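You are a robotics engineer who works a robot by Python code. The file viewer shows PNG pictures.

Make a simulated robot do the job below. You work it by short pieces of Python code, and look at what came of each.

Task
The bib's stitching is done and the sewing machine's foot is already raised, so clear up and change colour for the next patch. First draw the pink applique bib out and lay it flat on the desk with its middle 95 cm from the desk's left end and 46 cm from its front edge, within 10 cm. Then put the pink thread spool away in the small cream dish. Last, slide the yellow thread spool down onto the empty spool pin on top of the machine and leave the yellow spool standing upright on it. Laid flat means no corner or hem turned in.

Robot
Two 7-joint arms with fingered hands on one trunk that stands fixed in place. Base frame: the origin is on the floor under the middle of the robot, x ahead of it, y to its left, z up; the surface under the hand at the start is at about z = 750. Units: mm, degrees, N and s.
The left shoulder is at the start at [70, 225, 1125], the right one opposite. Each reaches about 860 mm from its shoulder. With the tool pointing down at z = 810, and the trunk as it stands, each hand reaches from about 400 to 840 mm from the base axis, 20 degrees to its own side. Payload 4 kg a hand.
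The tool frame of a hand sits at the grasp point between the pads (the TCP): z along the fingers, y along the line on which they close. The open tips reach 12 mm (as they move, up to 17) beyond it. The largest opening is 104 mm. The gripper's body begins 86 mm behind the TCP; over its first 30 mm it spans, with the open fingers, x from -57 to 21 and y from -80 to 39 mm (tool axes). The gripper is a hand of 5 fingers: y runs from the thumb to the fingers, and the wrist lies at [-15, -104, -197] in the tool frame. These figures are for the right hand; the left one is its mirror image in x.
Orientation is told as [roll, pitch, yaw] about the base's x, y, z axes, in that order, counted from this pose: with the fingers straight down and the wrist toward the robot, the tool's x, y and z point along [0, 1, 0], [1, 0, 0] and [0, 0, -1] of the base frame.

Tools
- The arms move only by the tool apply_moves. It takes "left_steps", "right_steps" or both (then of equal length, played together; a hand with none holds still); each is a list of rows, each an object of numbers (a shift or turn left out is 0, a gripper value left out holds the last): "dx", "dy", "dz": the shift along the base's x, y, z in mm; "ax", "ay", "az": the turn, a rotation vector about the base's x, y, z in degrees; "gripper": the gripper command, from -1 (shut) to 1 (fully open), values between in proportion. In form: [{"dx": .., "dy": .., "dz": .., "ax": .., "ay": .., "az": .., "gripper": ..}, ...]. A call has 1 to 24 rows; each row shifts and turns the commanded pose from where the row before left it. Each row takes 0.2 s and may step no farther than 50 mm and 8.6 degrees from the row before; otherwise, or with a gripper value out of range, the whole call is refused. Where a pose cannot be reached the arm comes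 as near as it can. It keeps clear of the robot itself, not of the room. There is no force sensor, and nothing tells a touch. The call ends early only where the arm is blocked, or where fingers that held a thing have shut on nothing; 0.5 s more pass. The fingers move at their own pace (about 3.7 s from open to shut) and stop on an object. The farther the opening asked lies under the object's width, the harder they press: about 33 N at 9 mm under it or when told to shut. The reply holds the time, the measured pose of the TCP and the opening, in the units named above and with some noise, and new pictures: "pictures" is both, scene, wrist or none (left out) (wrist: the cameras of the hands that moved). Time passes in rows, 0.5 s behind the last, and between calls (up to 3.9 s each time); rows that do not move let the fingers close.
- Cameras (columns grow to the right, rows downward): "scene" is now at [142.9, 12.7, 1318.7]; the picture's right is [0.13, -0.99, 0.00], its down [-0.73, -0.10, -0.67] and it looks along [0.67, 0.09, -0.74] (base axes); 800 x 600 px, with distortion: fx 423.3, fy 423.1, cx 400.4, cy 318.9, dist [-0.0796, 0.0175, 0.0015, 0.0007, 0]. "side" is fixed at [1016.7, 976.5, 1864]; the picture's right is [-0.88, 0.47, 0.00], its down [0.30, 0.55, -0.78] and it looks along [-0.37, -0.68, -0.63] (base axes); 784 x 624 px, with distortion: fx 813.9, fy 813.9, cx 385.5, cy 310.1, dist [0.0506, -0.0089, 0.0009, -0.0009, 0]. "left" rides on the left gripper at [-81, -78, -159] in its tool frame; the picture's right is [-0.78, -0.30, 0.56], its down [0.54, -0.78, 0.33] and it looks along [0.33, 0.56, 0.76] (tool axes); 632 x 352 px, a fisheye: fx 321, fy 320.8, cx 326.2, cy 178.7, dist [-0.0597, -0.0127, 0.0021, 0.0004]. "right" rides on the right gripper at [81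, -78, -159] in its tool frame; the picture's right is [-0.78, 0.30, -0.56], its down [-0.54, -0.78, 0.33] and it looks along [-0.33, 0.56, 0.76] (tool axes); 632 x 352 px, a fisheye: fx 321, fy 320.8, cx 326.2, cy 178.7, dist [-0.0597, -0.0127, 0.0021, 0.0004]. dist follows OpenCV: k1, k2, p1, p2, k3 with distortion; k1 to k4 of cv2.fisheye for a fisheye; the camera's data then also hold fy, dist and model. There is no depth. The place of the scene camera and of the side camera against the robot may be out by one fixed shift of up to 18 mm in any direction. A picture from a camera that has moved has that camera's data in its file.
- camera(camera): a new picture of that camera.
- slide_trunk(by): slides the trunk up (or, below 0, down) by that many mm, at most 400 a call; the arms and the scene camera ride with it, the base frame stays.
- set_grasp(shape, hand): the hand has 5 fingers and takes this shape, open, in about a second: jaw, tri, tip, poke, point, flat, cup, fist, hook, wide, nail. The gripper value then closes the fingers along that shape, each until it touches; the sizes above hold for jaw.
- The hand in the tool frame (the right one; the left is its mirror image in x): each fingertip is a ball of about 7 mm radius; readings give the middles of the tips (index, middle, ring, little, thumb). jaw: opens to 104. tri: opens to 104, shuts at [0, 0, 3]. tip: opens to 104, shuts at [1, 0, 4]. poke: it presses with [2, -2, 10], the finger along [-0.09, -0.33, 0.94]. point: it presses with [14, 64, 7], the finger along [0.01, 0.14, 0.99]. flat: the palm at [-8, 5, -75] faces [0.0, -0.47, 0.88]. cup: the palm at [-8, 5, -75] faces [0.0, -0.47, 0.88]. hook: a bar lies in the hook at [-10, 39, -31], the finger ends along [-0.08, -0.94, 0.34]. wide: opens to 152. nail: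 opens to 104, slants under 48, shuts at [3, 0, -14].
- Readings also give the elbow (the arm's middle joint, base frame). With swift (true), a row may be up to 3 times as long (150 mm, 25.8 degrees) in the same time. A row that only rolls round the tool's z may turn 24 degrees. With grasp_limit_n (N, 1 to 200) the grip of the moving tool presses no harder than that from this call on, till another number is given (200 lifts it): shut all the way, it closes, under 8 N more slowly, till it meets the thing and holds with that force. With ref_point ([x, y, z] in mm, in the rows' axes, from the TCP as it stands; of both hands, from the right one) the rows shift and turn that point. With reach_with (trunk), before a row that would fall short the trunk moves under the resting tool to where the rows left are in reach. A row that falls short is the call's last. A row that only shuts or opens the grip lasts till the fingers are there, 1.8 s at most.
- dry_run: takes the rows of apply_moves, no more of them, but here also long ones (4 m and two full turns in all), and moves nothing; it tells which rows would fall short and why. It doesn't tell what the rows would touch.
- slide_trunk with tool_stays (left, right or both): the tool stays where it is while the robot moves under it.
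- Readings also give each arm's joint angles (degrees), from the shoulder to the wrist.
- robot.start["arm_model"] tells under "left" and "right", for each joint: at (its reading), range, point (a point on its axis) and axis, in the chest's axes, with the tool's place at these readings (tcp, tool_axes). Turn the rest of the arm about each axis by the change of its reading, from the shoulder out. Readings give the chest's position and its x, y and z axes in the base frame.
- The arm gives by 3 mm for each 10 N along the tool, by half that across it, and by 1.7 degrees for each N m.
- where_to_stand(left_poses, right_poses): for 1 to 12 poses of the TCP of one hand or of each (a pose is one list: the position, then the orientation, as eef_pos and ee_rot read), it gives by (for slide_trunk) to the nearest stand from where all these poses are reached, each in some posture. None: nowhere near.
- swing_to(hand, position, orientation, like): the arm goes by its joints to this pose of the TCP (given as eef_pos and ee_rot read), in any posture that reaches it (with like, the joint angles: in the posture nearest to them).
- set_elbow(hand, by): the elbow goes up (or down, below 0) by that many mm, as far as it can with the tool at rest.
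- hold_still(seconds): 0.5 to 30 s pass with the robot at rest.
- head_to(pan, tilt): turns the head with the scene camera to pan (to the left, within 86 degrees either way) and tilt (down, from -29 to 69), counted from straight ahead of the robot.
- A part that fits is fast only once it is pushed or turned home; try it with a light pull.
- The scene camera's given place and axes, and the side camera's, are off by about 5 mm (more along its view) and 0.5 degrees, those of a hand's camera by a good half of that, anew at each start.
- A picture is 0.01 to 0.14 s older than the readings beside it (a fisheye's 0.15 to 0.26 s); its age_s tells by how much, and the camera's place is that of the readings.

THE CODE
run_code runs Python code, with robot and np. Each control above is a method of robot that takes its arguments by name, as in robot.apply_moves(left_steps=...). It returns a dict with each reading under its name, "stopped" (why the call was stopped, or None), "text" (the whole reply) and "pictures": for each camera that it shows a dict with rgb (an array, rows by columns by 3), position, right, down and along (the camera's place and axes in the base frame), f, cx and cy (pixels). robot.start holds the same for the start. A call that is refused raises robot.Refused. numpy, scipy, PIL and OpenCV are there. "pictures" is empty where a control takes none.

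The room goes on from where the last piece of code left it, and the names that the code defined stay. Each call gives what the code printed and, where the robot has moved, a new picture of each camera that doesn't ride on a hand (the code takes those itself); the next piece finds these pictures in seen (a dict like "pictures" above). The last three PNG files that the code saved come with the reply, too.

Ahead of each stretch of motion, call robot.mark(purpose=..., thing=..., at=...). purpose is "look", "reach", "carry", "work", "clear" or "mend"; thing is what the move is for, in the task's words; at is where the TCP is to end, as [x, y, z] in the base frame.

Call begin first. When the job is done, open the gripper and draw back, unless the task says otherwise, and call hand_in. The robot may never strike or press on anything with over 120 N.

Request:
begin()

```text
The code runs in /workdir/runs/start0.
clock: 0.0
left_eef_pos: [489.1, 365.3, 1211.6]
left_ee_rot: [0.0, -0.1, 0.0]
left_gripper_width: 103.7
left_shape: jaw
left_fingertips: [[-6.3, 57.3, 3.4], [10.9, 59.0, 4.0], [28.2, 59.6, -0.1], [43.0, 57.7, -17.9], [0.1, -59.1, 2.0]]
left_joint angles: [93.3, 57.8, -36.5, 97.8, 74.6, -115.2, 28.3]
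left_elbow: [254.9, 499.1, 1151.5]
right_eef_pos: [540.4, -111.2, 1257.7]
right_ee_rot: [0.0, 0.0, 0.0]
right_gripper_width: 103.8
right_shape: jaw
right_fingertips: [[6.5, 58.0, 2.1], [-11.0, 58.9, 3.7], [-28.1, 59.0, 0.2], [-43.4, 57.3, -19.2], [-0.4, -58.6, 2.0]]
right_joint angles: [115.6, 25.7, -64.6, 83.5, -103.1, 108.7, -126.7]
right_elbow: [334.1, -350.0, 1266.1]
trunk travel left (down, up): [-620.0, 320.0]
chest position: [0.9, 0.3, 1125.1]
chest axes: [[1.0, -0.0002, -0.0002], [0.0002, 1.0, -0.0001], [0.0002, 0.0001, 1.0]]
head pan, tilt: [7.8, 47.8]
at 0 s; pictures: scene, side
```

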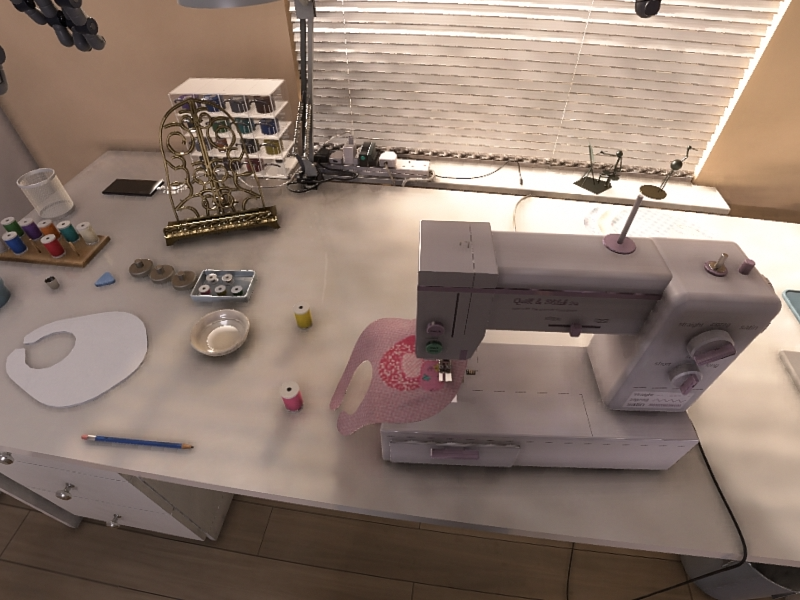

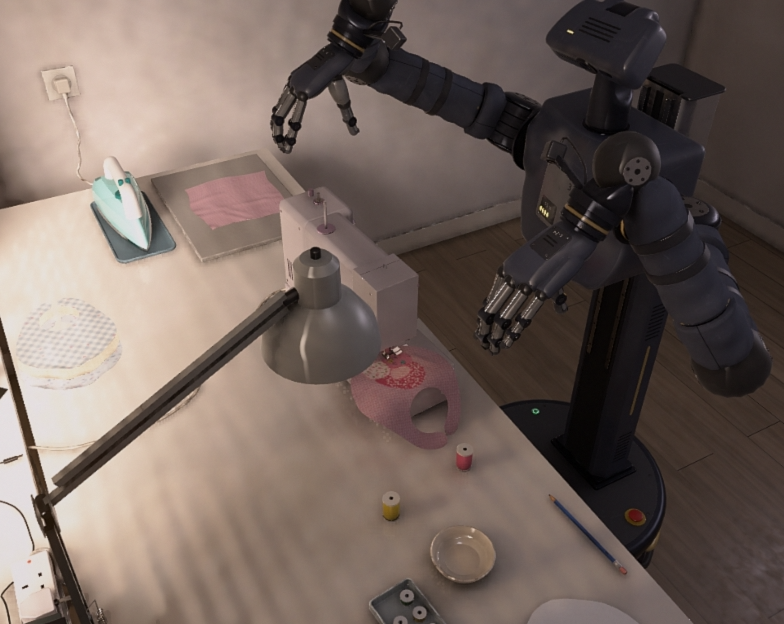

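```python
import cv2, numpy as np
from PIL import Image
print(robot.start.keys())
P0=robot.start['pictures']
for k,v in P0.items():
    print(k,{a:(b if a!='rgb' else b.shape) for a,b in v.items()})
print(robot.start['arm_model'])
def crop(p,box,s,name,grid=None):
    im=p['rgb'] if isinstance(p,dict) else p
    x0,y0,x1,y1=box
    c=cv2.resize(im[y0:y1,x0:x1],None,fx=s,fy=s,interpolation=cv2.INTER_CUBIC)
    c=np.ascontiguousarray(c)
    if grid:
        for x in range((x0//grid+1)*grid,x1,grid):
            X=int((x-x0+0.5)*s); cv2.line(c,(X,0),(X,8),(0,255,0),1); cv2.putText(c,str(x),(X-12,20),0,0.35,(0,255,0),1)
        for y in range((y0//grid+1)*grid,y1,grid):
            Y=int((y-y0+0.5)*s); cv2.line(c,(0,Y),(8,Y),(0,255,0),1); cv2.putText(c,str(y),(10,Y+4),0,0.35,(0,255,0),1)
    Image.fromarray(c).save(name)
crop(P0['scene'],(260,280,520,470),4,'a.png',20)
crop(P0['side'],(320,300,520,540),4,'b.png',20)
```

```text
dict_keys(['stopped', 'text', 'clock', 'left_eef_pos', 'left_ee_rot', 'left_gripper_width', 'left_shape', 'left_fingertips', 'left_joint angles', 'left_elbow', 'right_eef_pos', 'right_ee_rot', 'right_gripper_width', 'right_shape', 'right_fingertips', 'right_joint angles', 'right_elbow', 'trunk travel left (down, up)', 'chest position', 'chest axes', 'head pan, tilt', 'pictures', 'arm_model'])
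scene {'position': array([ 142.9,   12.7, 1318.7]), 'right': array([ 1.347e-01, -9.909e-01,  1.000e-04]), 'down': array([-0.7343, -0.0999, -0.6714]), 'along': array([ 0.6653,  0.0904, -0.7411]), 'f': 423.3, 'cx': 400.4, 'cy': 318.9, 'fy': 423.1, 'dist': array([-0.0796,  0.0175,  0.0015,  0.0007,  0.    ]), 'model': 'radial', 'age_s': 0.016, 'rgb': (600, 800, 3)}
right {'position': array([ 464.4,  -30.6, 1416.9]), 'right': array([ 0.2972, -0.7751,  0.5575]), 'down': array([-0.777 , -0.5357, -0.3306]), 'along': array([ 0.555 , -0.3349, -0.7614]), 'f': 321.0, 'cx': 326.2, 'cy': 178.7, 'fy': 320.8, 'dist': array([-0.0597, -0.0127,  0.0021,  0.0004]), 'model': 'fisheye', 'age_s': 0.224, 'rgb': (352, 632, 3)}
left {'position': array([ 412.4,  285.5, 1371.4]), 'right': array([-0.2973, -0.776 , -0.5562]), 'down': array([-0.7758,  0.5359, -0.333 ]), 'along': array([ 0.5565,  0.3325, -0.7614]), 'f': 321.0, 'cx': 326.2, 'cy': 178.7, 'fy': 320.8, 'dist': array([-0.0597, -0.0127,  0.0021,  0.0004]), 'model': 'fisheye', 'age_s': 0.19, 'rgb': (352, 632, 3)}
side {'position': array([1016.7,  976.5, 1864. ]), 'right': array([-0.8806,  0.4739,  0.    ]), 'down': array([ 0.2982,  0.554 , -0.7773]), 'along': array([-0.3684, -0.6844, -0.6292]), 'f': 813.9, 'cx': 385.5, 'cy': 310.1, 'fy': 813.9, 'dist': array([ 0.0506, -0.0089,  0.0009, -0.0009,  0.    ]), 'model': 'radial', 'age_s': 0.033, 'rgb': (624, 784, 3)}
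{'left': {'at': [93.27, 57.77, -36.53, 97.8, 74.58, -115.17, 28.31], 'range': [[-66.0, 170.0], [-23.0, 147.0], [-147.0, 147.0], [2.0, 144.0], [-164.0, 164.0], [-115.0, 115.0], [-172.0, 172.0]], 'point': [[69.8, 154.9, 0.1], [69.8, 224.9, 0.1], [122.5, 308.6, 3.1], [254.6, 497.7, 26.8], [304.1, 471.0, 110.9], [384.3, 380.5, 283.6], [417.4, 380.5, 239.7]], 'axis': [[0.0, -1.0, -0.0001], [-0.0572, -0.0001, 0.9984], [-0.5324, -0.8459, -0.0306], [0.7127, -0.4285, -0.5554], [-0.3803, 0.4293, -0.8192], [-0.3788, -0.8803, -0.2855], [-0.6019, 0.0, 0.7986]], 'slides': [False, False, False, False, False, False, False], 'tcp': [488.8, 365.5, 86.4], 'tool_axes': [[0.0001, 1.0, 0.0001], [1.0, -0.0001, 0.0001], [0.0001, 0.0001, -1.0]]}, 'right': {'at': [115.6, 25.68, -64.58, 83.5, -103.15, 108.72, -126.68], 'range': [[-66.0, 170.0], [-23.0, 147.0], [-147.0, 147.0], [2.0, 144.0], [-164.0, 164.0], [-115.0, 115.0], [-172.0, 172.0]], 'point': [[69.8, -155.1, 0.1], [69.8, -225.1, 0.1], [150.2, -268.0, 38.6], [341.3, -351.9, 139.7], [382.7, -287.0, 205.4], [437.2, -126.8, 331.3], [470.3, -126.8, 287.3]], 'axis': [[0.0, -1.0, -0.0001], [0.4322, 0.0001, -0.9018], [0.8127, -0.4334, 0.3895], [-0.5581, -0.387, 0.734], [0.2583, 0.7596, 0.5969], [-0.6409, 0.5971, -0.4824], [0.6017, 0.0005, -0.7987]], 'slides': [False, False, False, False, False, False, False], 'tcp': [541.6, -111.8, 134.0], 'tool_axes': [[-0.0005, 1.0, 0.0002], [1.0, 0.0005, -0.0001], [-0.0001, 0.0002, -1.0]]}}
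at 0 s; pictures: a.png, b.png
```

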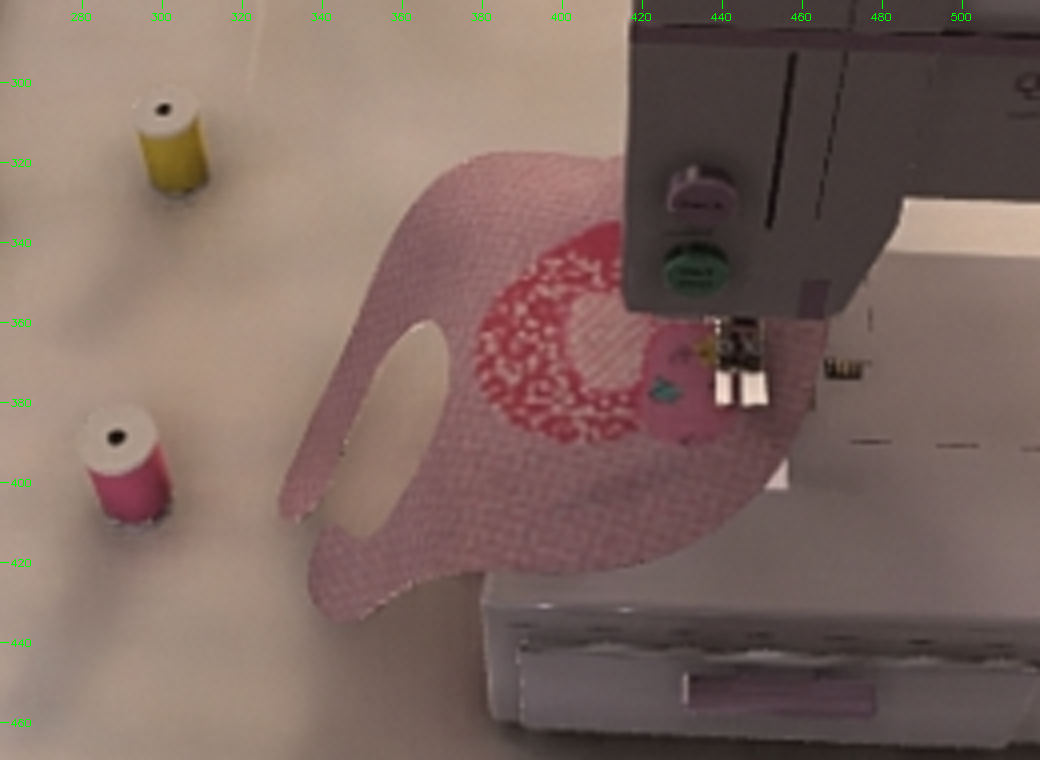

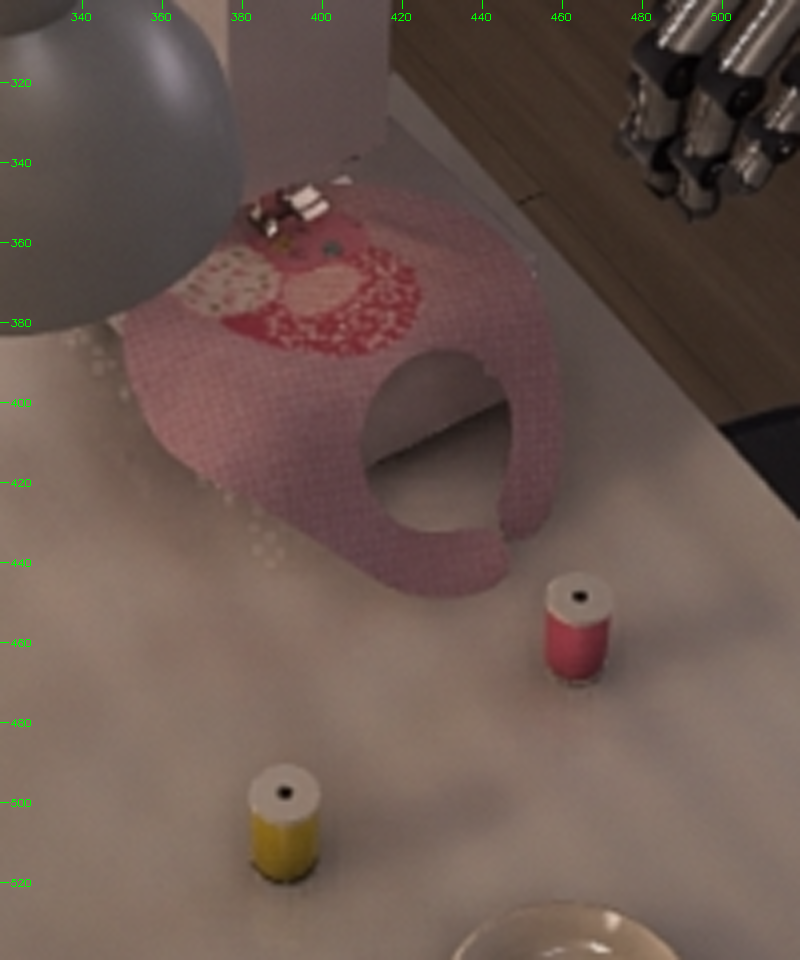

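```python
def K(p): return np.array([[p['f'],0,p['cx']],[0,p.get('fy',p['f']),p['cy']],[0,0,1.]])
def Rm(p):
    R=np.array([p['right'],p['down'],p['along']],float)
    u,s,vt=np.linalg.svd(R); return u@vt
def ray(p,uv):
    a=np.array(uv,float).reshape(-1,1,2)
    if p['model']=='fisheye': n=cv2.fisheye.undistortPoints(a,K(p),np.array(p['dist'],float))
    else: n=cv2.undistortPointsIter(a,K(p),np.array(p['dist'],float),None,None,(3,100,1e-9))
    n=n.reshape(-1,2); d=np.c_[n,np.ones(len(n))]@Rm(p)
    d/=np.linalg.norm(d,axis=1)[:,None]
    return d if np.ndim(uv)>1 else d[0]
def onz(p,uv,z):
    d=ray(p,uv); o=np.array(p['position'],float)
    t=(z-o[2])/d[...,2]
    return o+d*np.asarray(t)[...,None]
def proj(p,X):
    Xa=np.array(X,float).reshape(-1,3)
    c=(Xa-p['position'])@Rm(p).T
    if p['model']=='fisheye': uv,_=cv2.fisheye.projectPoints(c.reshape(-1,1,3),np.zeros(3),np.zeros(3),K(p),np.array(p['dist'],float))
    else: uv,_=cv2.projectPoints(c.reshape(-1,1,3),np.zeros(3),np.zeros(3),K(p),np.array(p['dist'],float))
    uv=uv.reshape(-1,2)
    return uv if np.ndim(X)>1 else uv[0]
def tri(*obs):
    A=np.zeros((3,3));b=np.zeros(3);L=[]
    for p,uv in obs:
        d=ray(p,uv);o=np.array(p['position'],float);M=np.eye(3)-np.outer(d,d);A+=M;b+=M@o;L.append((M,o))
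    X=np.linalg.solve(A,b)
    return X.round(1),[round(float(np.linalg.norm(M@(X-o))),1) for M,o in L]
np.set_printoptions(suppress=True,precision=2,linewidth=150)
S=P0['scene'];D=P0['side']
def ca(x,y): return (260+x/4-.5,280+y/4-.5)
def cb(x,y): return (320+x/4-.5,300+y/4-.5)
print('yellow top',tri((S,ca(164,109)),(D,cb(285,793))))
print('pink top',tri((S,ca(117,437)),(D,cb(580,596))))
print('foot',tri((S,ca(741,388)),(D,cb(305,203))))
print('teal',tri((S,ca(665,390)),(D,cb(332,248))))
print('strap gap',tri((S,ca(320,517)),(D,cb(503,535))))
print('pin top',tri((S,(640,197)),(D,(324,200))))
print('pin base',tri((S,(619.5,243)),(D,(326,229))))
print('dish',tri((S,(220,332)),(D,(462.5,554))))
for uv in [(0,446),(120,469),(240,492),(400,518),(560,538),(790,566),(108,151),(60,186),(165,153),(10,228),(400,185)]:
    print(uv,onz(S,uv,750))
for uv in [(420,319),(500,406),(600,521),(690,622),(268,149),(0,209)]:
    print('side',uv,onz(D,uv,750))
Image.fromarray(P0['left']['rgb']).resize((1264,704),Image.BICUBIC).save('a.png')
Image.fromarray(P0['right']['rgb']).resize((1264,704),Image.BICUBIC).save('b.png')
crop(S,(0,60,400,480),2.5,'c.png',20)
```

```text
yellow top (array([613.9, 247.9, 800.4]), [1.0, 1.0])
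pink top (array([452.4, 216.7, 800.4]), [1.4, 1.4])
foot (array([465.8,  -3.8, 856.9]), [1.9, 1.9])
teal (array([466. ,  21.5, 849.8]), [1.3, 1.3])
strap gap (array([447.4, 145.2, 767.9]), [0.3, 0.3])
pin top (array([ 522.9, -169.1, 1106.7]), [1.7, 1.7])
pin base (array([ 523.4, -168.5, 1048.7]), [0.6, 0.6])
dish (array([558.5, 378.3, 777.7]), [1.2, 1.2])
(0, 446) [317.13 646.05 750.  ]
(120, 469) [315.82 437.69 750.  ]
(240, 492) [313.03 253.79 750.  ]
(400, 518) [311.22  36.14 750.  ]
(560, 538) [ 311.84 -167.08  750.  ]
(790, 566) [ 308.16 -454.62  750.  ]
(108, 151) [1224.26 1067.11  750.  ]
(60, 186) [1018.88 1079.35  750.  ]
(165, 153) [1223.03  869.88  750.  ]
(10, 228) [ 824.77 1073.13  750.  ]
(400, 185) [1114.61  145.87  750.  ]
side (420, 319) [ 313.64 -173.51  750.  ]
side (500, 406) [310.18 122.04 750.  ]
side (600, 521) [314.98 415.24 750.  ]
side (690, 622) [315.41 614.37 750.  ]
side (268, 149) [  312.95 -1042.04   750.  ]
side (0, 209) [ 1031.15 -1057.48   750.  ]
at 0 s; pictures: a.png, b.png, c.png
```

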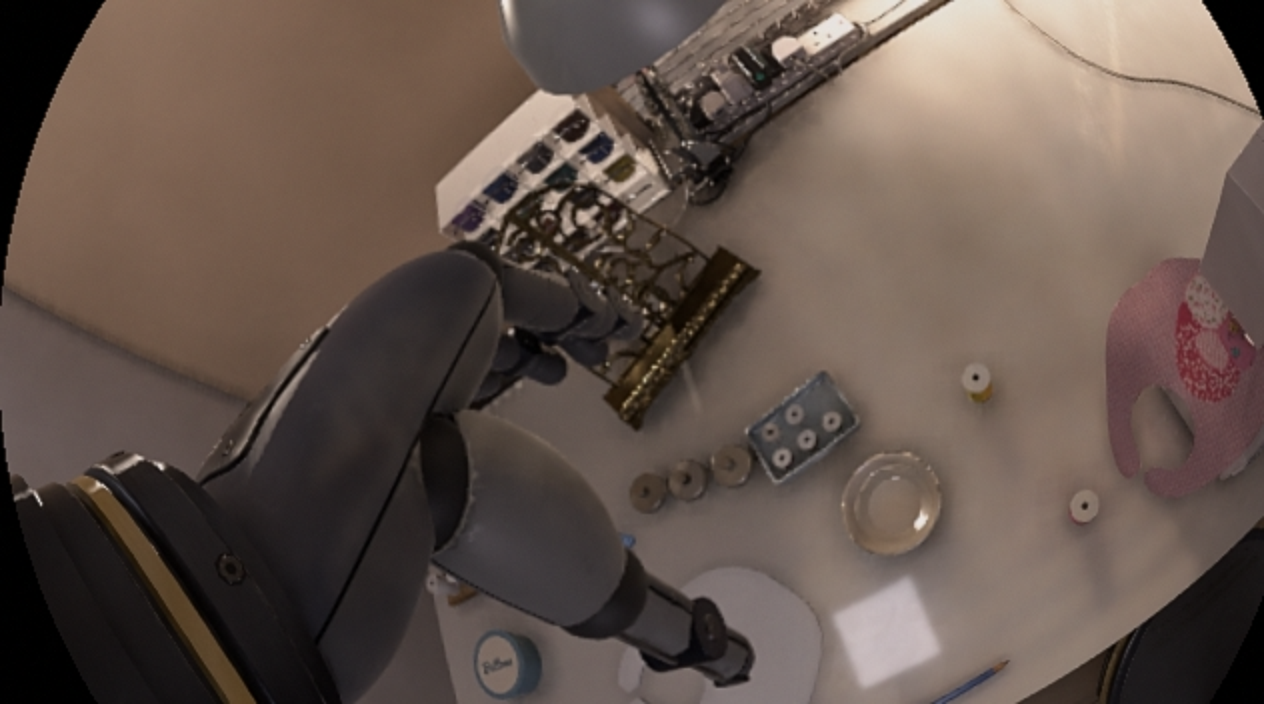

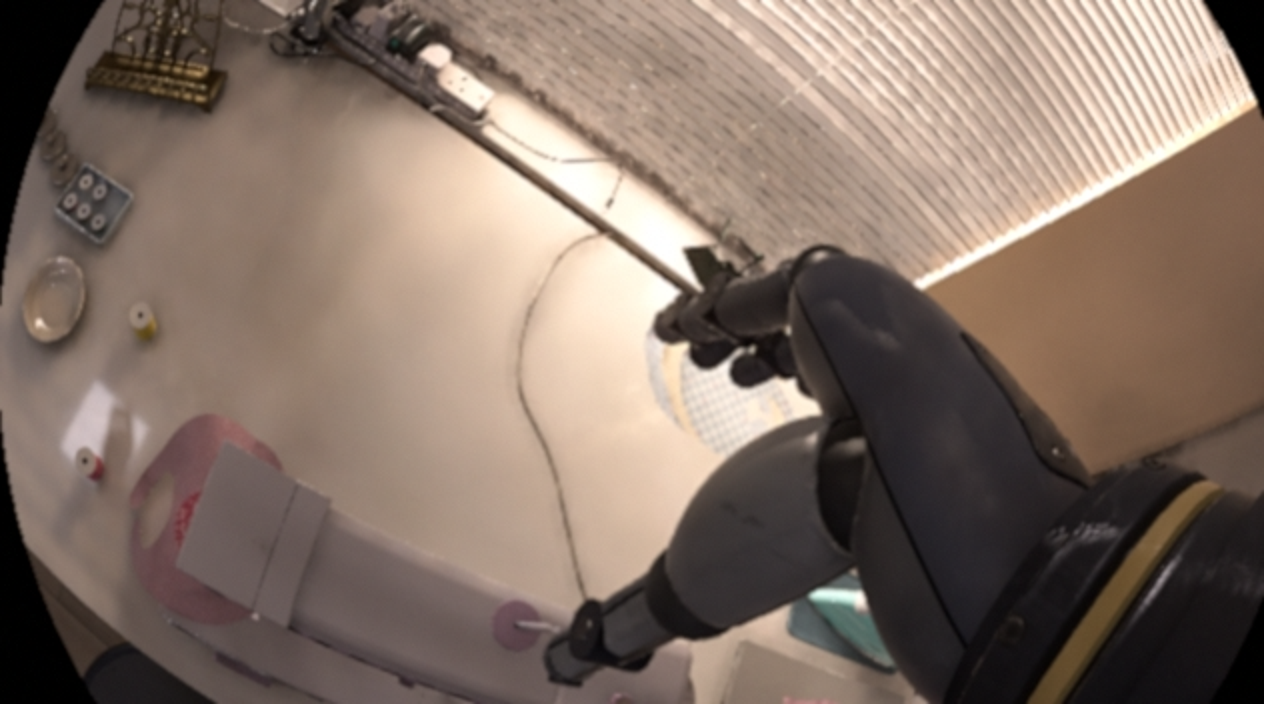

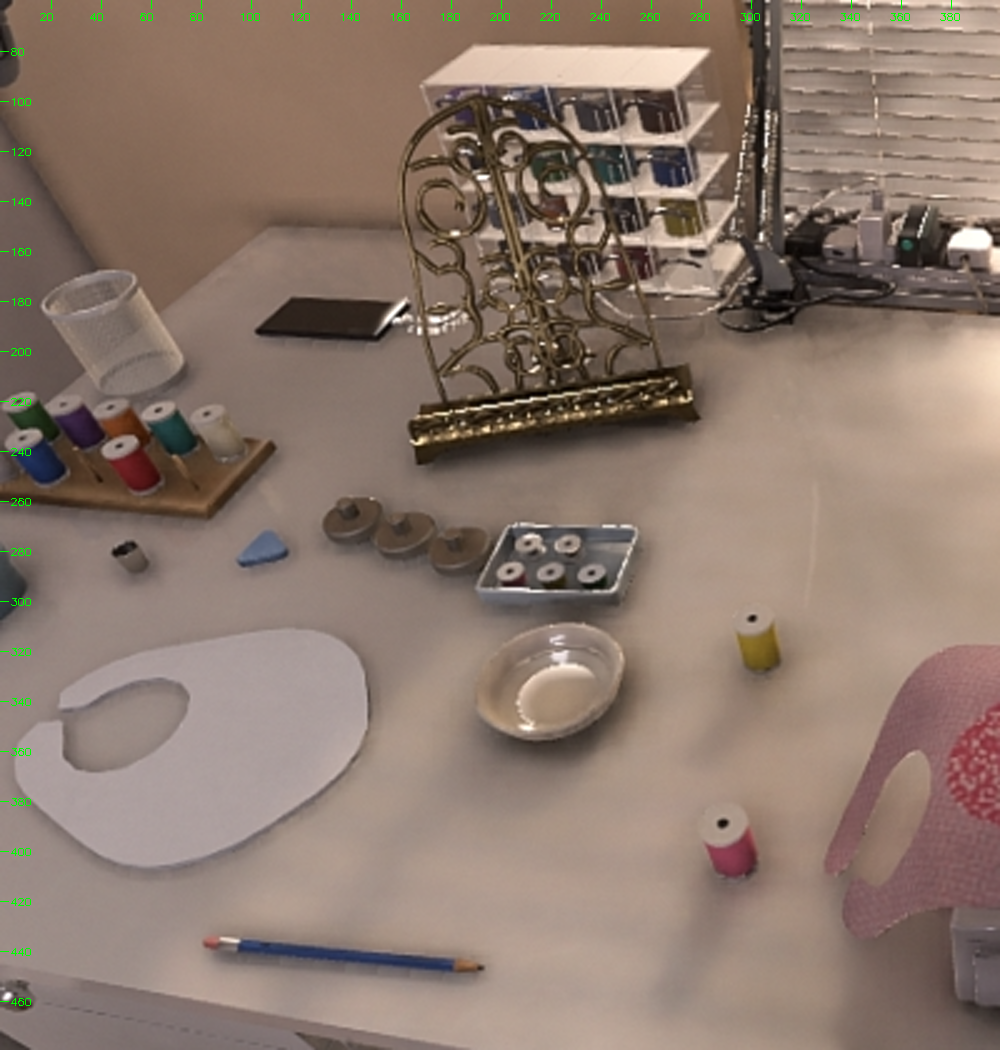

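```python
L0=P0['left'];R0=P0['right']
h=lambda x,y:(x/2-.5,y/2-.5)
print('yellow',tri((L0,h(975.5,377.5)),(R0,h(140.5,316))))
print('pink',tri((L0,h(1084.5,506.5)),(R0,h(86.5,461))))
for X in [(613.9,247.9,800.4),(452.4,216.7,800.4),(523.4,-168.5,1048.7),(522.9,-169.1,1106.7)]:
    print(X,proj(L0,X)*2+1,proj(R0,X)*2+1)
from scipy.spatial.transform import Rotation as Ro
B0=np.array([[0,1,0],[1,0,0],[0,0,-1.]]).T
def toolR(rpy): return Ro.from_euler('xyz',rpy,degrees=True).as_matrix()@B0
def rpyof(R): return Ro.from_matrix(R@B0.T).as_euler('xyz',degrees=True)
def tips(r,hn): return np.array(r[hn+'_eef_pos'])+np.array(r[hn+'_fingertips'])@toolR(r[hn+'_ee_rot']).T
def mark(p,pts,box,s,name,grid=20,gain=1.0,lines=()):
    x0,y0,x1,y1=box
    im=np.clip((p['rgb']/255.)**(1/gain)*255,0,255).astype(np.uint8)
    crop(im,box,s,name,grid)
    c=np.array(Image.open(name))
    f=lambda uv:(int(round((uv[0]-x0+.5)*s)),int(round((uv[1]-y0+.5)*s)))
    if len(pts):
      for uv in proj(p,np.array(pts)):
        cv2.circle(c,f(uv),3,(0,255,255),1)
    for ln in lines:
        uv=proj(p,np.array(ln))
        for a,b in zip(uv[:-1],uv[1:]): cv2.line(c,f(a),f(b),(0,255,0),1)
    Image.fromarray(c).save(name)
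mark(D,tips(robot.start,'left'),(450,230,610,370),6,'a.png',gain=1.8)
mark(D,tips(robot.start,'right'),(250,50,390,170),6,'b.png',gain=1.8)
mark(S,np.r_[tips(robot.start,'left')],(0,0,160,120),6,'c.png',gain=1.8)
print(tips(robot.start,'left'),tips(robot.start,'right'),proj(S,tips(robot.start,'right')))
```

```text
yellow (array([604.7, 239.7, 788.7]), [3.4, 3.4])
pink (array([443.1, 208.6, 785. ]), [1.4, 1.4])
(613.9, 247.9, 800.4) [964.81 373.23] [139.99 297.13]
(452.4, 216.7, 800.4) [1075.07  501.85] [ 81.81 443.91]
(523.4, -168.5, 1048.7) [1318.5    62.63] [520.11 605.14]
(522.9, -169.1, 1106.7) [1324.16   12.29] [561.95 607.34]
[[ 546.41  359.   1208.3 ]
 [ 548.11  376.2  1207.7 ]
 [ 548.7   393.5  1211.8 ]
 [ 546.77  408.3  1229.6 ]
 [ 430.    365.4  1209.5 ]] [[ 598.4 -104.7 1255.6]
 [ 599.3 -122.2 1254. ]
 [ 599.4 -139.3 1257.5]
 [ 597.7 -154.6 1276.9]
 [ 481.8 -111.6 1255.7]] [[608.7   -8.58]
 [628.54  -5.15]
 [650.36  -8.55]
 [679.44 -35.01]
 [657.53  24.27]]
at 0 s; pictures: a.png, b.png, c.png
```

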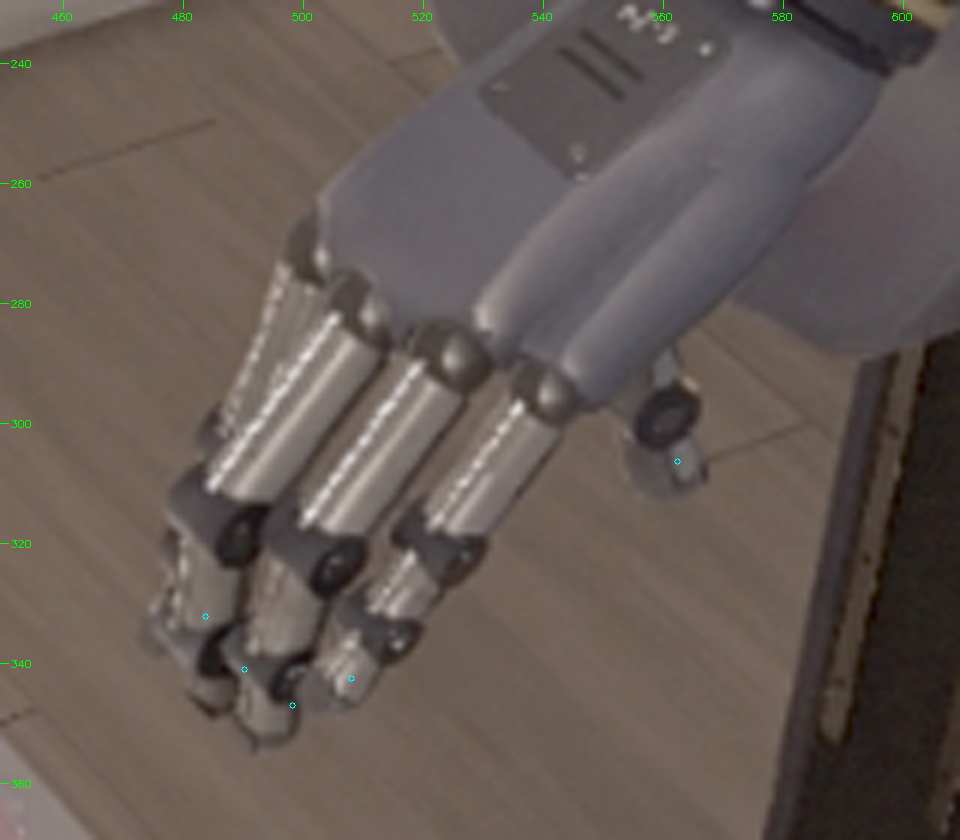

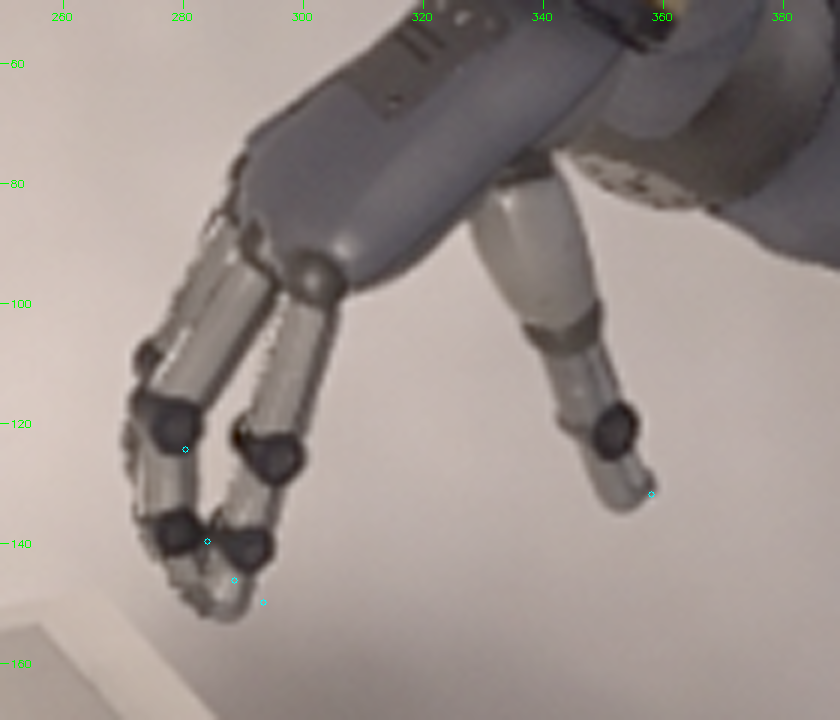

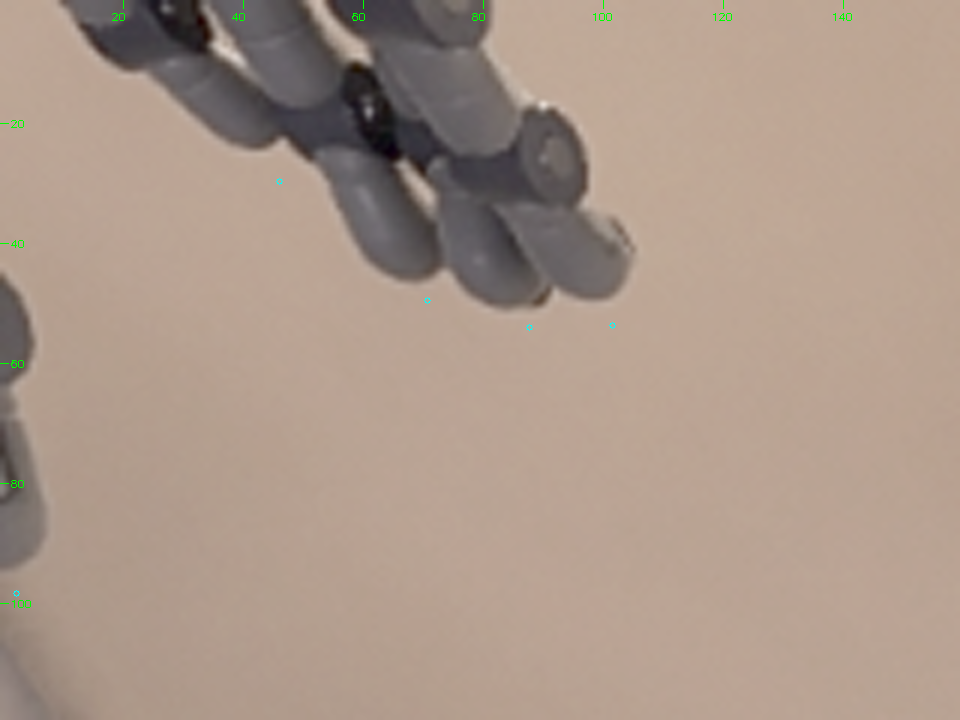

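```python
from scipy.optimize import least_squares
mark(S,tips(robot.start,'right'),(600,0,700,60),8,'a.png',gain=1.8)
mark(S,[],(580,180,780,300),6,'b.png',gain=1.3)
mark(D,[],(270,170,430,300),6,'c.png',gain=1.3)
```

```text
at 0 s; pictures: a.png, b.png, c.png
```

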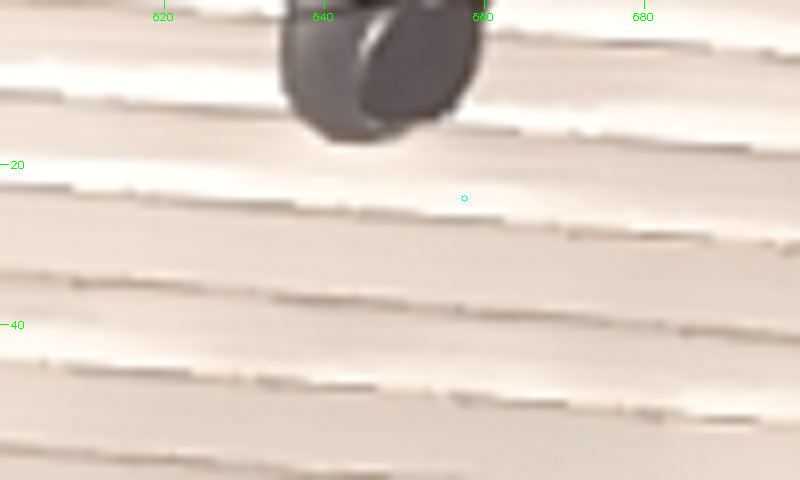

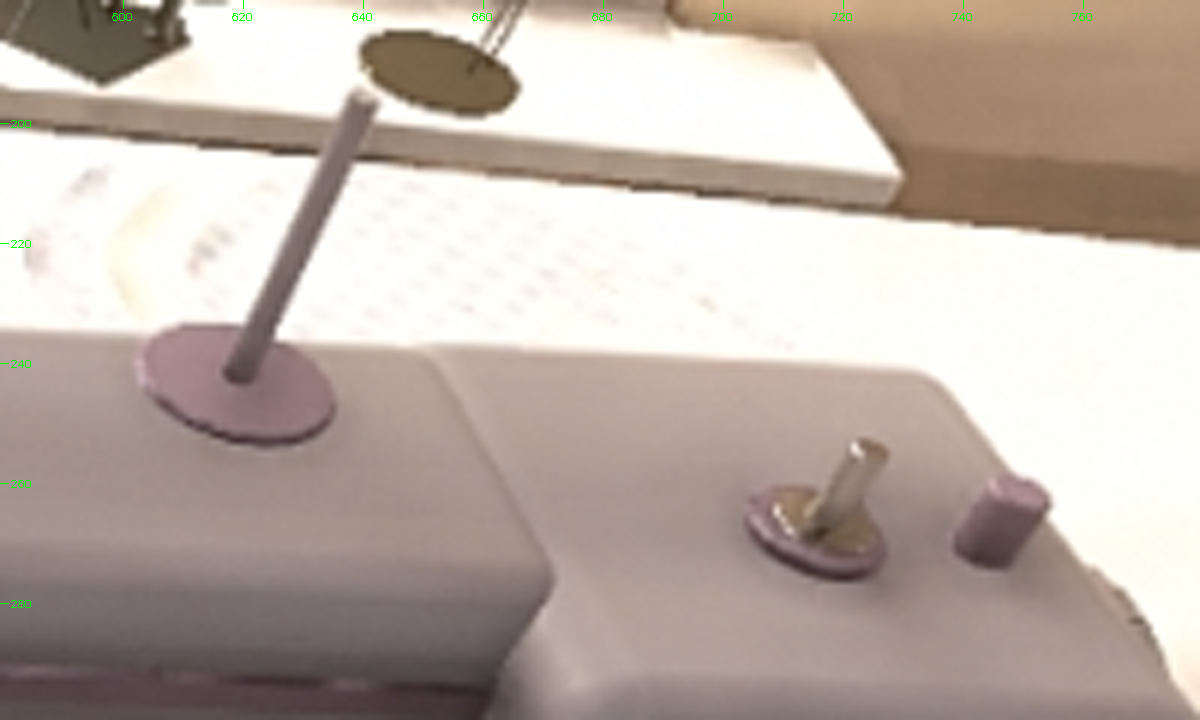

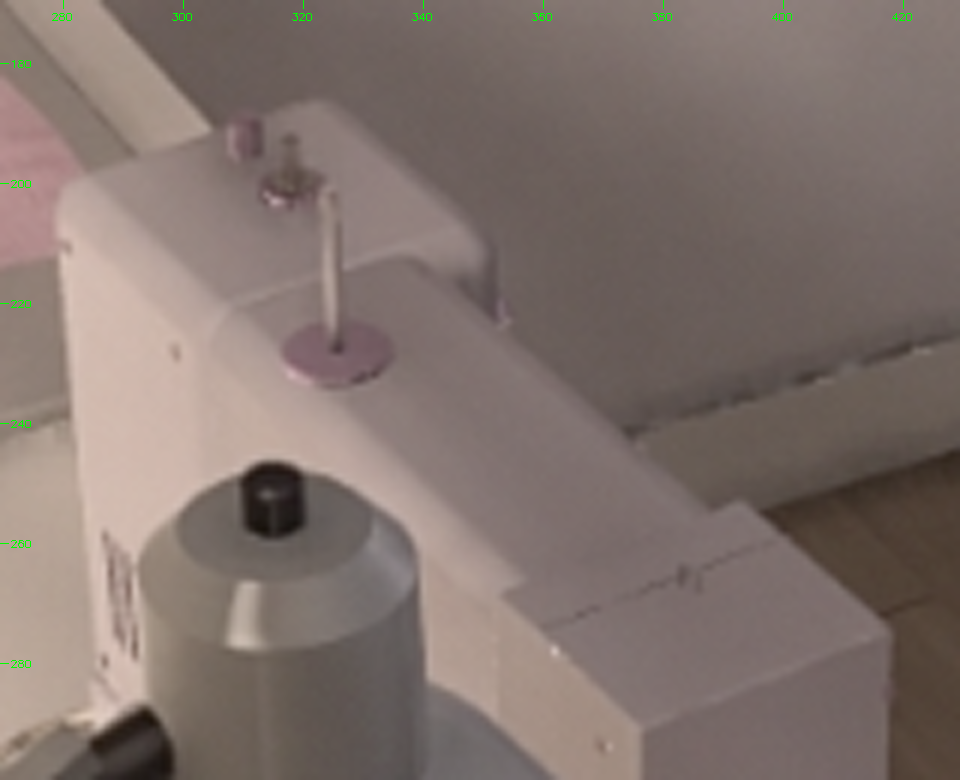

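```python
def px(box0,s,x,y): return (box0[0]+x/s-.5,box0[1]+y/s-.5)
CAMS=['scene','side','left','right']
cal={'shift':np.zeros(3),**{c:np.zeros(6) for c in CAMS}}
def fix(p,c,cal_=None):
    cal_=cal_ or cal
    q=dict(p);R=Rm(p);e=cal_[c]
    q['position']=np.array(p['position'])+e[:3]@R+(cal_['shift'] if c in('scene','side') else 0)
    R2=Ro.from_rotvec(np.radians(e[3:])).as_matrix()@R
    q['right'],q['down'],q['along']=R2
    return q
tl=tips(robot.start,'left');tr=tips(robot.start,'right')
known=[(S,'scene',px((0,0),6,596,265),tl[0],1.5),(S,'scene',px((0,0),6,510,275),tl[1],1.5),(S,'scene',px((0,0),6,410,248),tl[2],1.5),(S,'scene',px((0,0),6,245,116),tl[3],2),(S,'scene',px((0,0),6,3,528),tl[4],2.5),
(S,'scene',px((600,0),8,358,68),tr[4],2),
(D,'side',px((450,230),6,662,467),tl[4],1.5),(D,'side',px((450,230),6,264,718),tl[2],1.5),(D,'side',px((450,230),6,328,682),tl[3],1.5),
(D,'side',px((250,50),6,229,597),tr[0],1.5),(D,'side',px((250,50),6,622,487),tr[4],1.5)]
free={'yel':[(S,'scene',ca(164,109)),(D,'side',cb(285,793)),(L0,'left',h(975.5,377.5)),(R0,'right',h(140.5,316))],
'pink':[(S,'scene',ca(117,437)),(D,'side',cb(580,596)),(L0,'left',h(1084.5,506.5)),(R0,'right',h(86.5,461))],
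'pinb':[(S,'scene',px((580,180),6,237,377)),(D,'side',px((270,170),6,337,349)),(R0,'right',h(517,625))],
'pint':[(S,'scene',px((580,180),6,364,97)),(D,'side',px((270,170),6,329,190))],
'teal':[(S,'scene',ca(665,390)),(D,'side',cb(332,248))],
'knob':[(S,'scene',px((580,180),6,1018,494)),(D,'side',px((270,170),6,244,124))],
'headBL':[(S,'scene',(421,220.5)),(D,'side',px((270,170),6,641,728)),(R0,'right',h(226,441)),(L0,'left',h(1228,172))],
}
def solve():
    global cal,PT
    names=list(free)
    X0=np.array([tri(*[(o[0],o[2]) for o in free[n]])[0] for n in names])
    def unpack(v): 
        c={'shift':v[:3]}
        for i,k in enumerate(CAMS): c[k]=v[3+6*i:9+6*i]
        return c,v[27:].reshape(-1,3)
    def res(v,show=False):
        c,X=unpack(v);r=[c['shift']/10]
        for k in CAMS:
            f=1 if k in('scene','side') else .6
            r+= [c[k][:3]/(np.array([3,3,4.5])*f),c[k][3:]/(.33*f)]
        for p,k,uv,Xk,sg in known:
            e=proj(fix(p,k,c),Xk)-uv; r.append(e/sg)
            if show: print('known',k,e)
        for n,x in zip(names,X):
            es=[]
            for o in free[n]:
                p,k,uv=o[:3]
                e=proj(fix(p,k,c),x)-uv; r.append(e/(o[3] if len(o)>3 else .6)); es.append((k,e.round(1).tolist()))
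            if show: print(n,x,es)
        return np.concatenate(r)
    s=least_squares(res,np.r_[np.zeros(27),X0.ravel()],loss='soft_l1',f_scale=2)
    cal,X=unpack(s.x);PT=dict(zip(names,X));res(s.x,True);print(cal)
solve()
def ortho(p,z,name=None,xr=(250,1250),yr=(-450,1150),s=0.8):
    xs=np.arange(xr[1],xr[0],-1/s);ys=np.arange(yr[1],yr[0],-1/s)
    Y,X=np.meshgrid(ys,xs);G=np.stack([X,Y,np.full_like(X,z)],-1)
    uv=proj(p,G.reshape(-1,3)).reshape(*X.shape,2).astype(np.float32)
    im=cv2.remap(p['rgb'],uv[...,0],uv[...,1],cv2.INTER_CUBIC)
    g=100 if s<1.5 else 50
    ov=im.copy()
    for x in range(int(np.ceil(xr[0]/g))*g,xr[1],g):
        v=int((xr[1]-x)*s);cv2.line(ov,(0,v),(im.shape[1],v),(0,255,0),1)
    for y in range(int(np.ceil(yr[0]/g))*g,yr[1],g):
        u=int((yr[1]-y)*s);cv2.line(ov,(u,0),(u,im.shape[0]),(0,255,0),1)
    im=cv2.addWeighted(im,.8,ov,.2,0)
    for x in range(int(np.ceil(xr[0]/g))*g,xr[1],g): cv2.putText(im,str(x),(2,int((xr[1]-x)*s)),0,.4,(0,255,0),1)
    for y in range(int(np.ceil(yr[0]/g))*g,yr[1],g): cv2.putText(im,str(y),(int((yr[1]-y)*s),12),0,.4,(0,255,0),1)
    if name: Image.fromarray(im).save(name)
    return im
Sf=fix(S,'scene');Df=fix(D,'side');Lf=fix(L0,'left');Rf=fix(R0,'right')
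ortho(Sf,750,'a.png');ortho(Df,750,'b.png');ortho(Rf,750,'c.png')
```

```text
known scene [-0.84  0.57]
known scene [-0.29 -0.67]
known scene [-0.45 -0.68]
known scene [2.46 1.36]
known scene [-1.64 -1.53]
known scene [2.12 0.35]
known side [-0.71  0.16]
known side [ 0.58 -0.64]
known side [-0.2   0.85]
known side [0.2  0.41]
known side [-0.02  0.67]
yel [603.02 241.38 794.65] [('scene', [0.2, 0.2]), ('side', [-0.0, -0.1]), ('left', [0.1, 0.1]), ('right', [-0.1, -0.5])]
pink [441.88 210.49 794.66] [('scene', [0.3, 0.1]), ('side', [0.1, 0.1]), ('left', [0.1, -0.3]), ('right', [-0.7, -0.1])]
pinb [ 511.81 -173.48 1044.99] [('scene', [-0.2, -0.1]), ('side', [0.1, 0.2]), ('right', [0.3, 0.2])]
pint [ 511.77 -173.82 1100.85] [('scene', [-0.0, 0.0]), ('side', [-0.0, -0.0])]
teal [455.06  15.65 844.69] [('scene', [0.1, -0.1]), ('side', [0.1, 0.1])]
knob [ 487.7  -294.81 1054.31] [('scene', [-0.1, 0.1]), ('side', [-0.2, -0.4])]
headBL [ 519.2    35.62 1045.51] [('scene', [-0.1, -0.1]), ('side', [-0.1, -0.1]), ('right', [0.2, 0.0]), ('left', [-0.0, 0.3])]
{'shift': array([-7.97, -6.84, -6.9 ]), 'scene': array([ 0.95,  0.64, -0.87, -0.01,  0.12, -0.04]), 'side': array([ 0.28,  0.58, -0.  , -0.07, -0.14,  0.  ]), 'left': array([ 1.07,  1.59,  0.79,  0.06, -0.05, -0.09]), 'right': array([ 2.22, -1.04, -3.57, -0.11,  0.07, -0.2 ])}
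at 0 s; pictures: a.png, b.png, c.png
```

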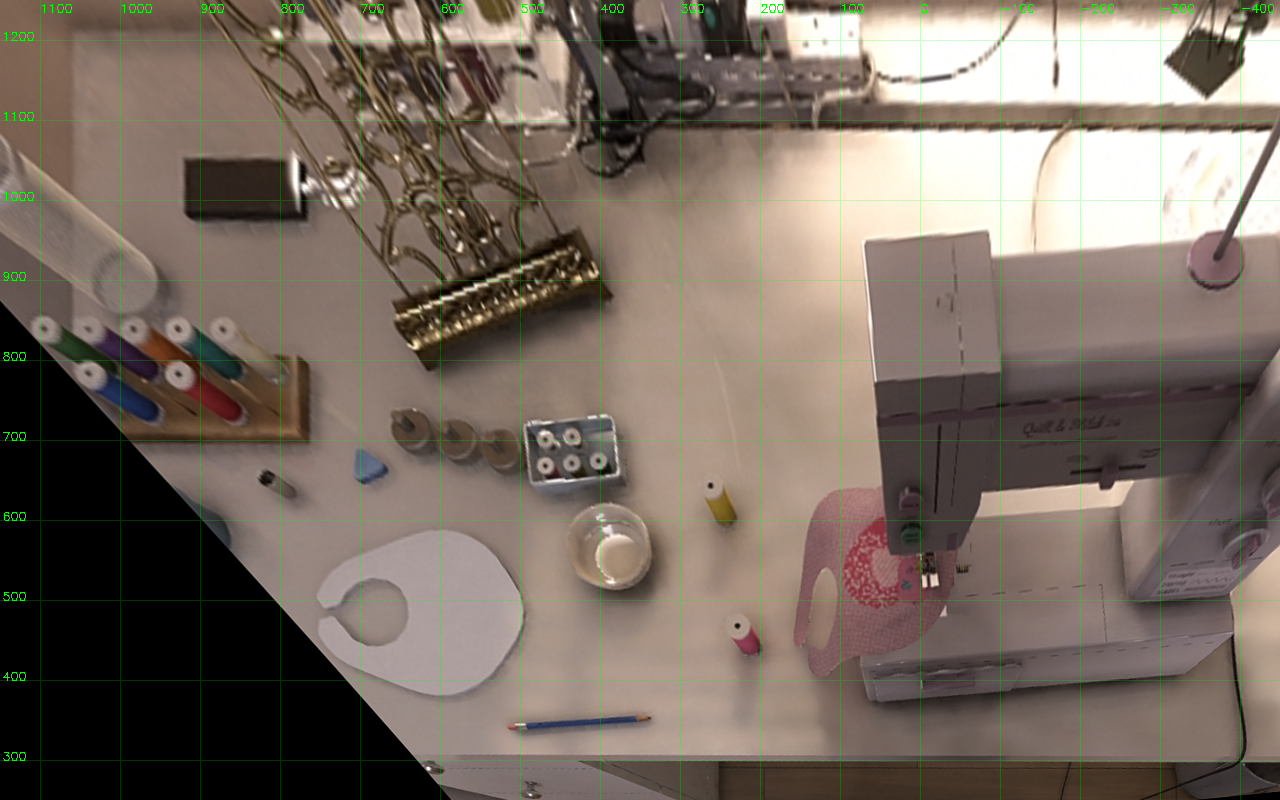

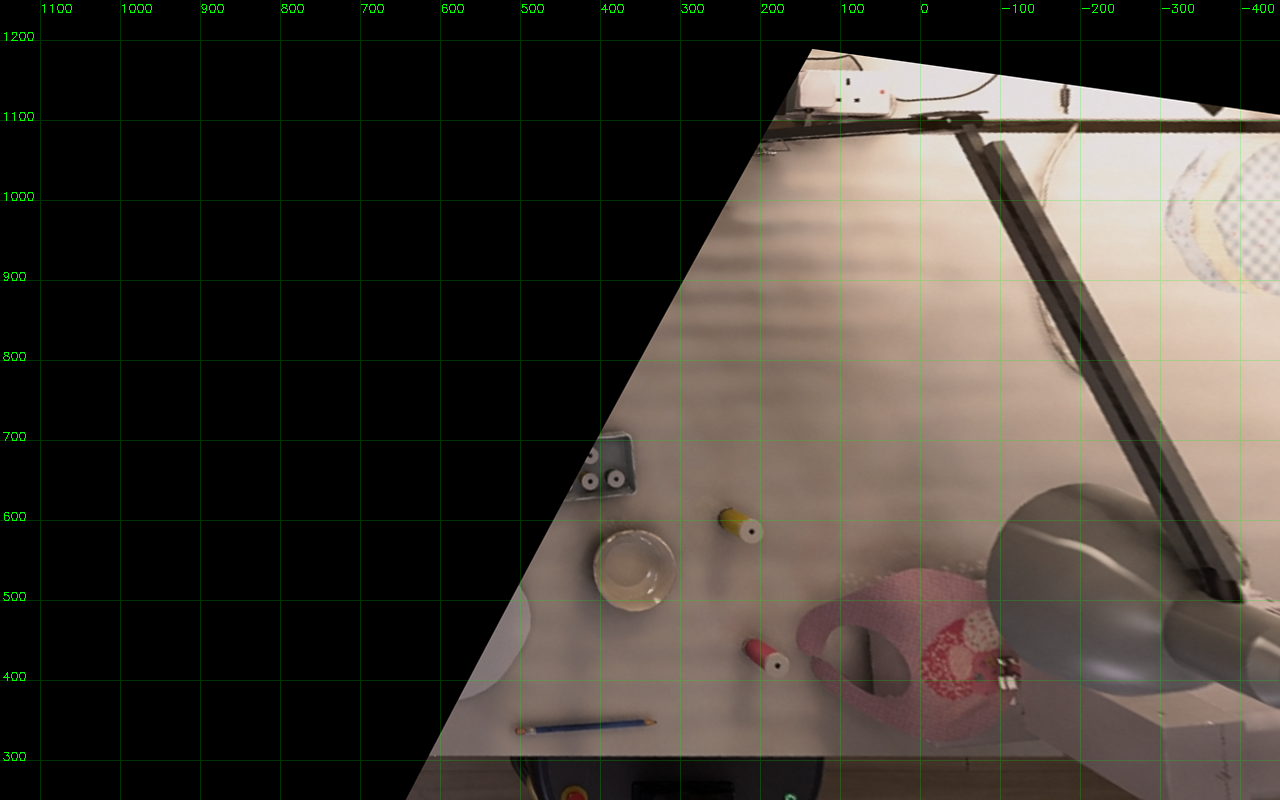

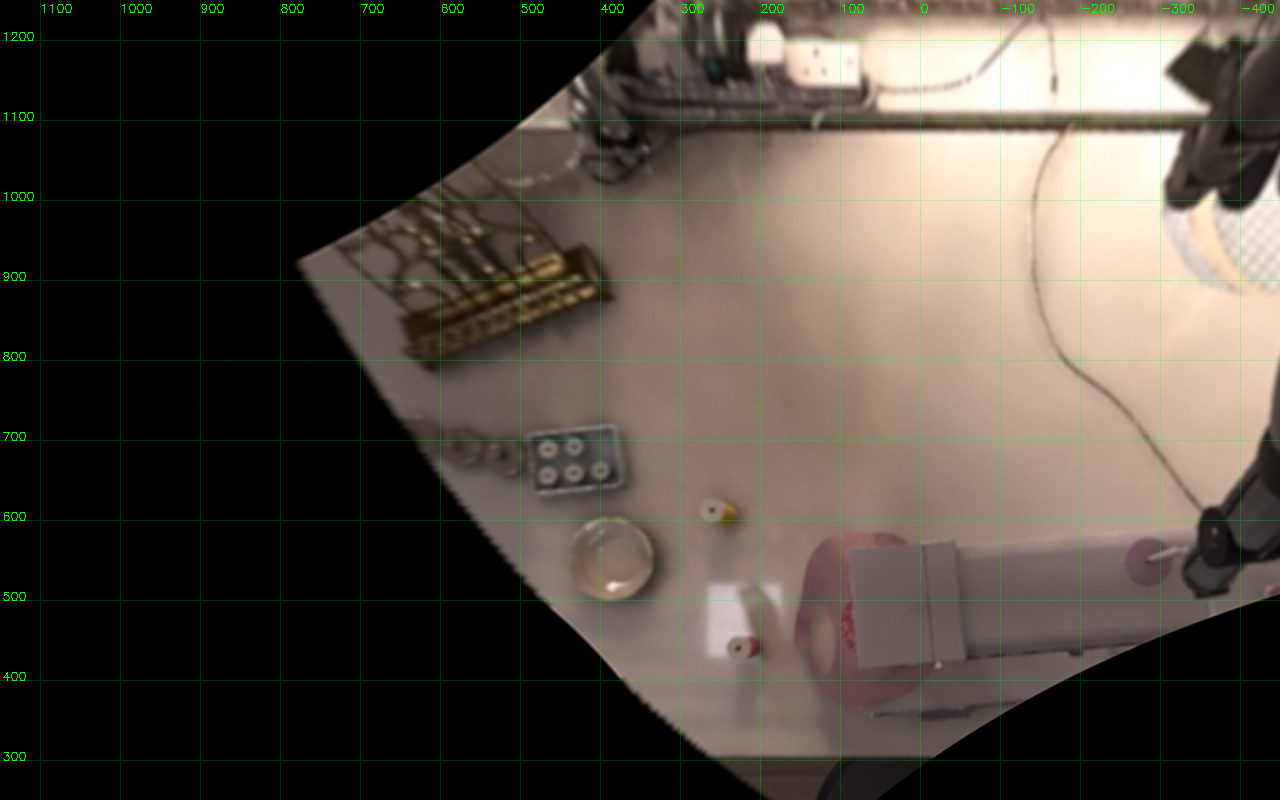

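```python
def snap(c,n=1):
    ps=[robot.camera(camera=c)['pictures'][c] for i in range(n)]
    q=dict(ps[-1]);q['rgb']=np.mean([p['rgb'] for p in ps],0).round().astype(np.uint8)
    for k in('position','right','down','along'): q[k]=np.mean([p[k] for p in ps],0)
    return q
mark(Lf,[],(530,110,632,270),7,'a.png',gain=1.6,grid=10)
mark(Rf,[],(50,190,190,330),7,'b.png',gain=1.6,grid=10)
mark(Sf,[],(320,305,480,470),6,'c.png',gain=1.6,grid=10)
r=robot.camera(camera='scene');print(r['text'])
```

```text
taken
at 0 s; pictures: a.png, b.png, c.png
```

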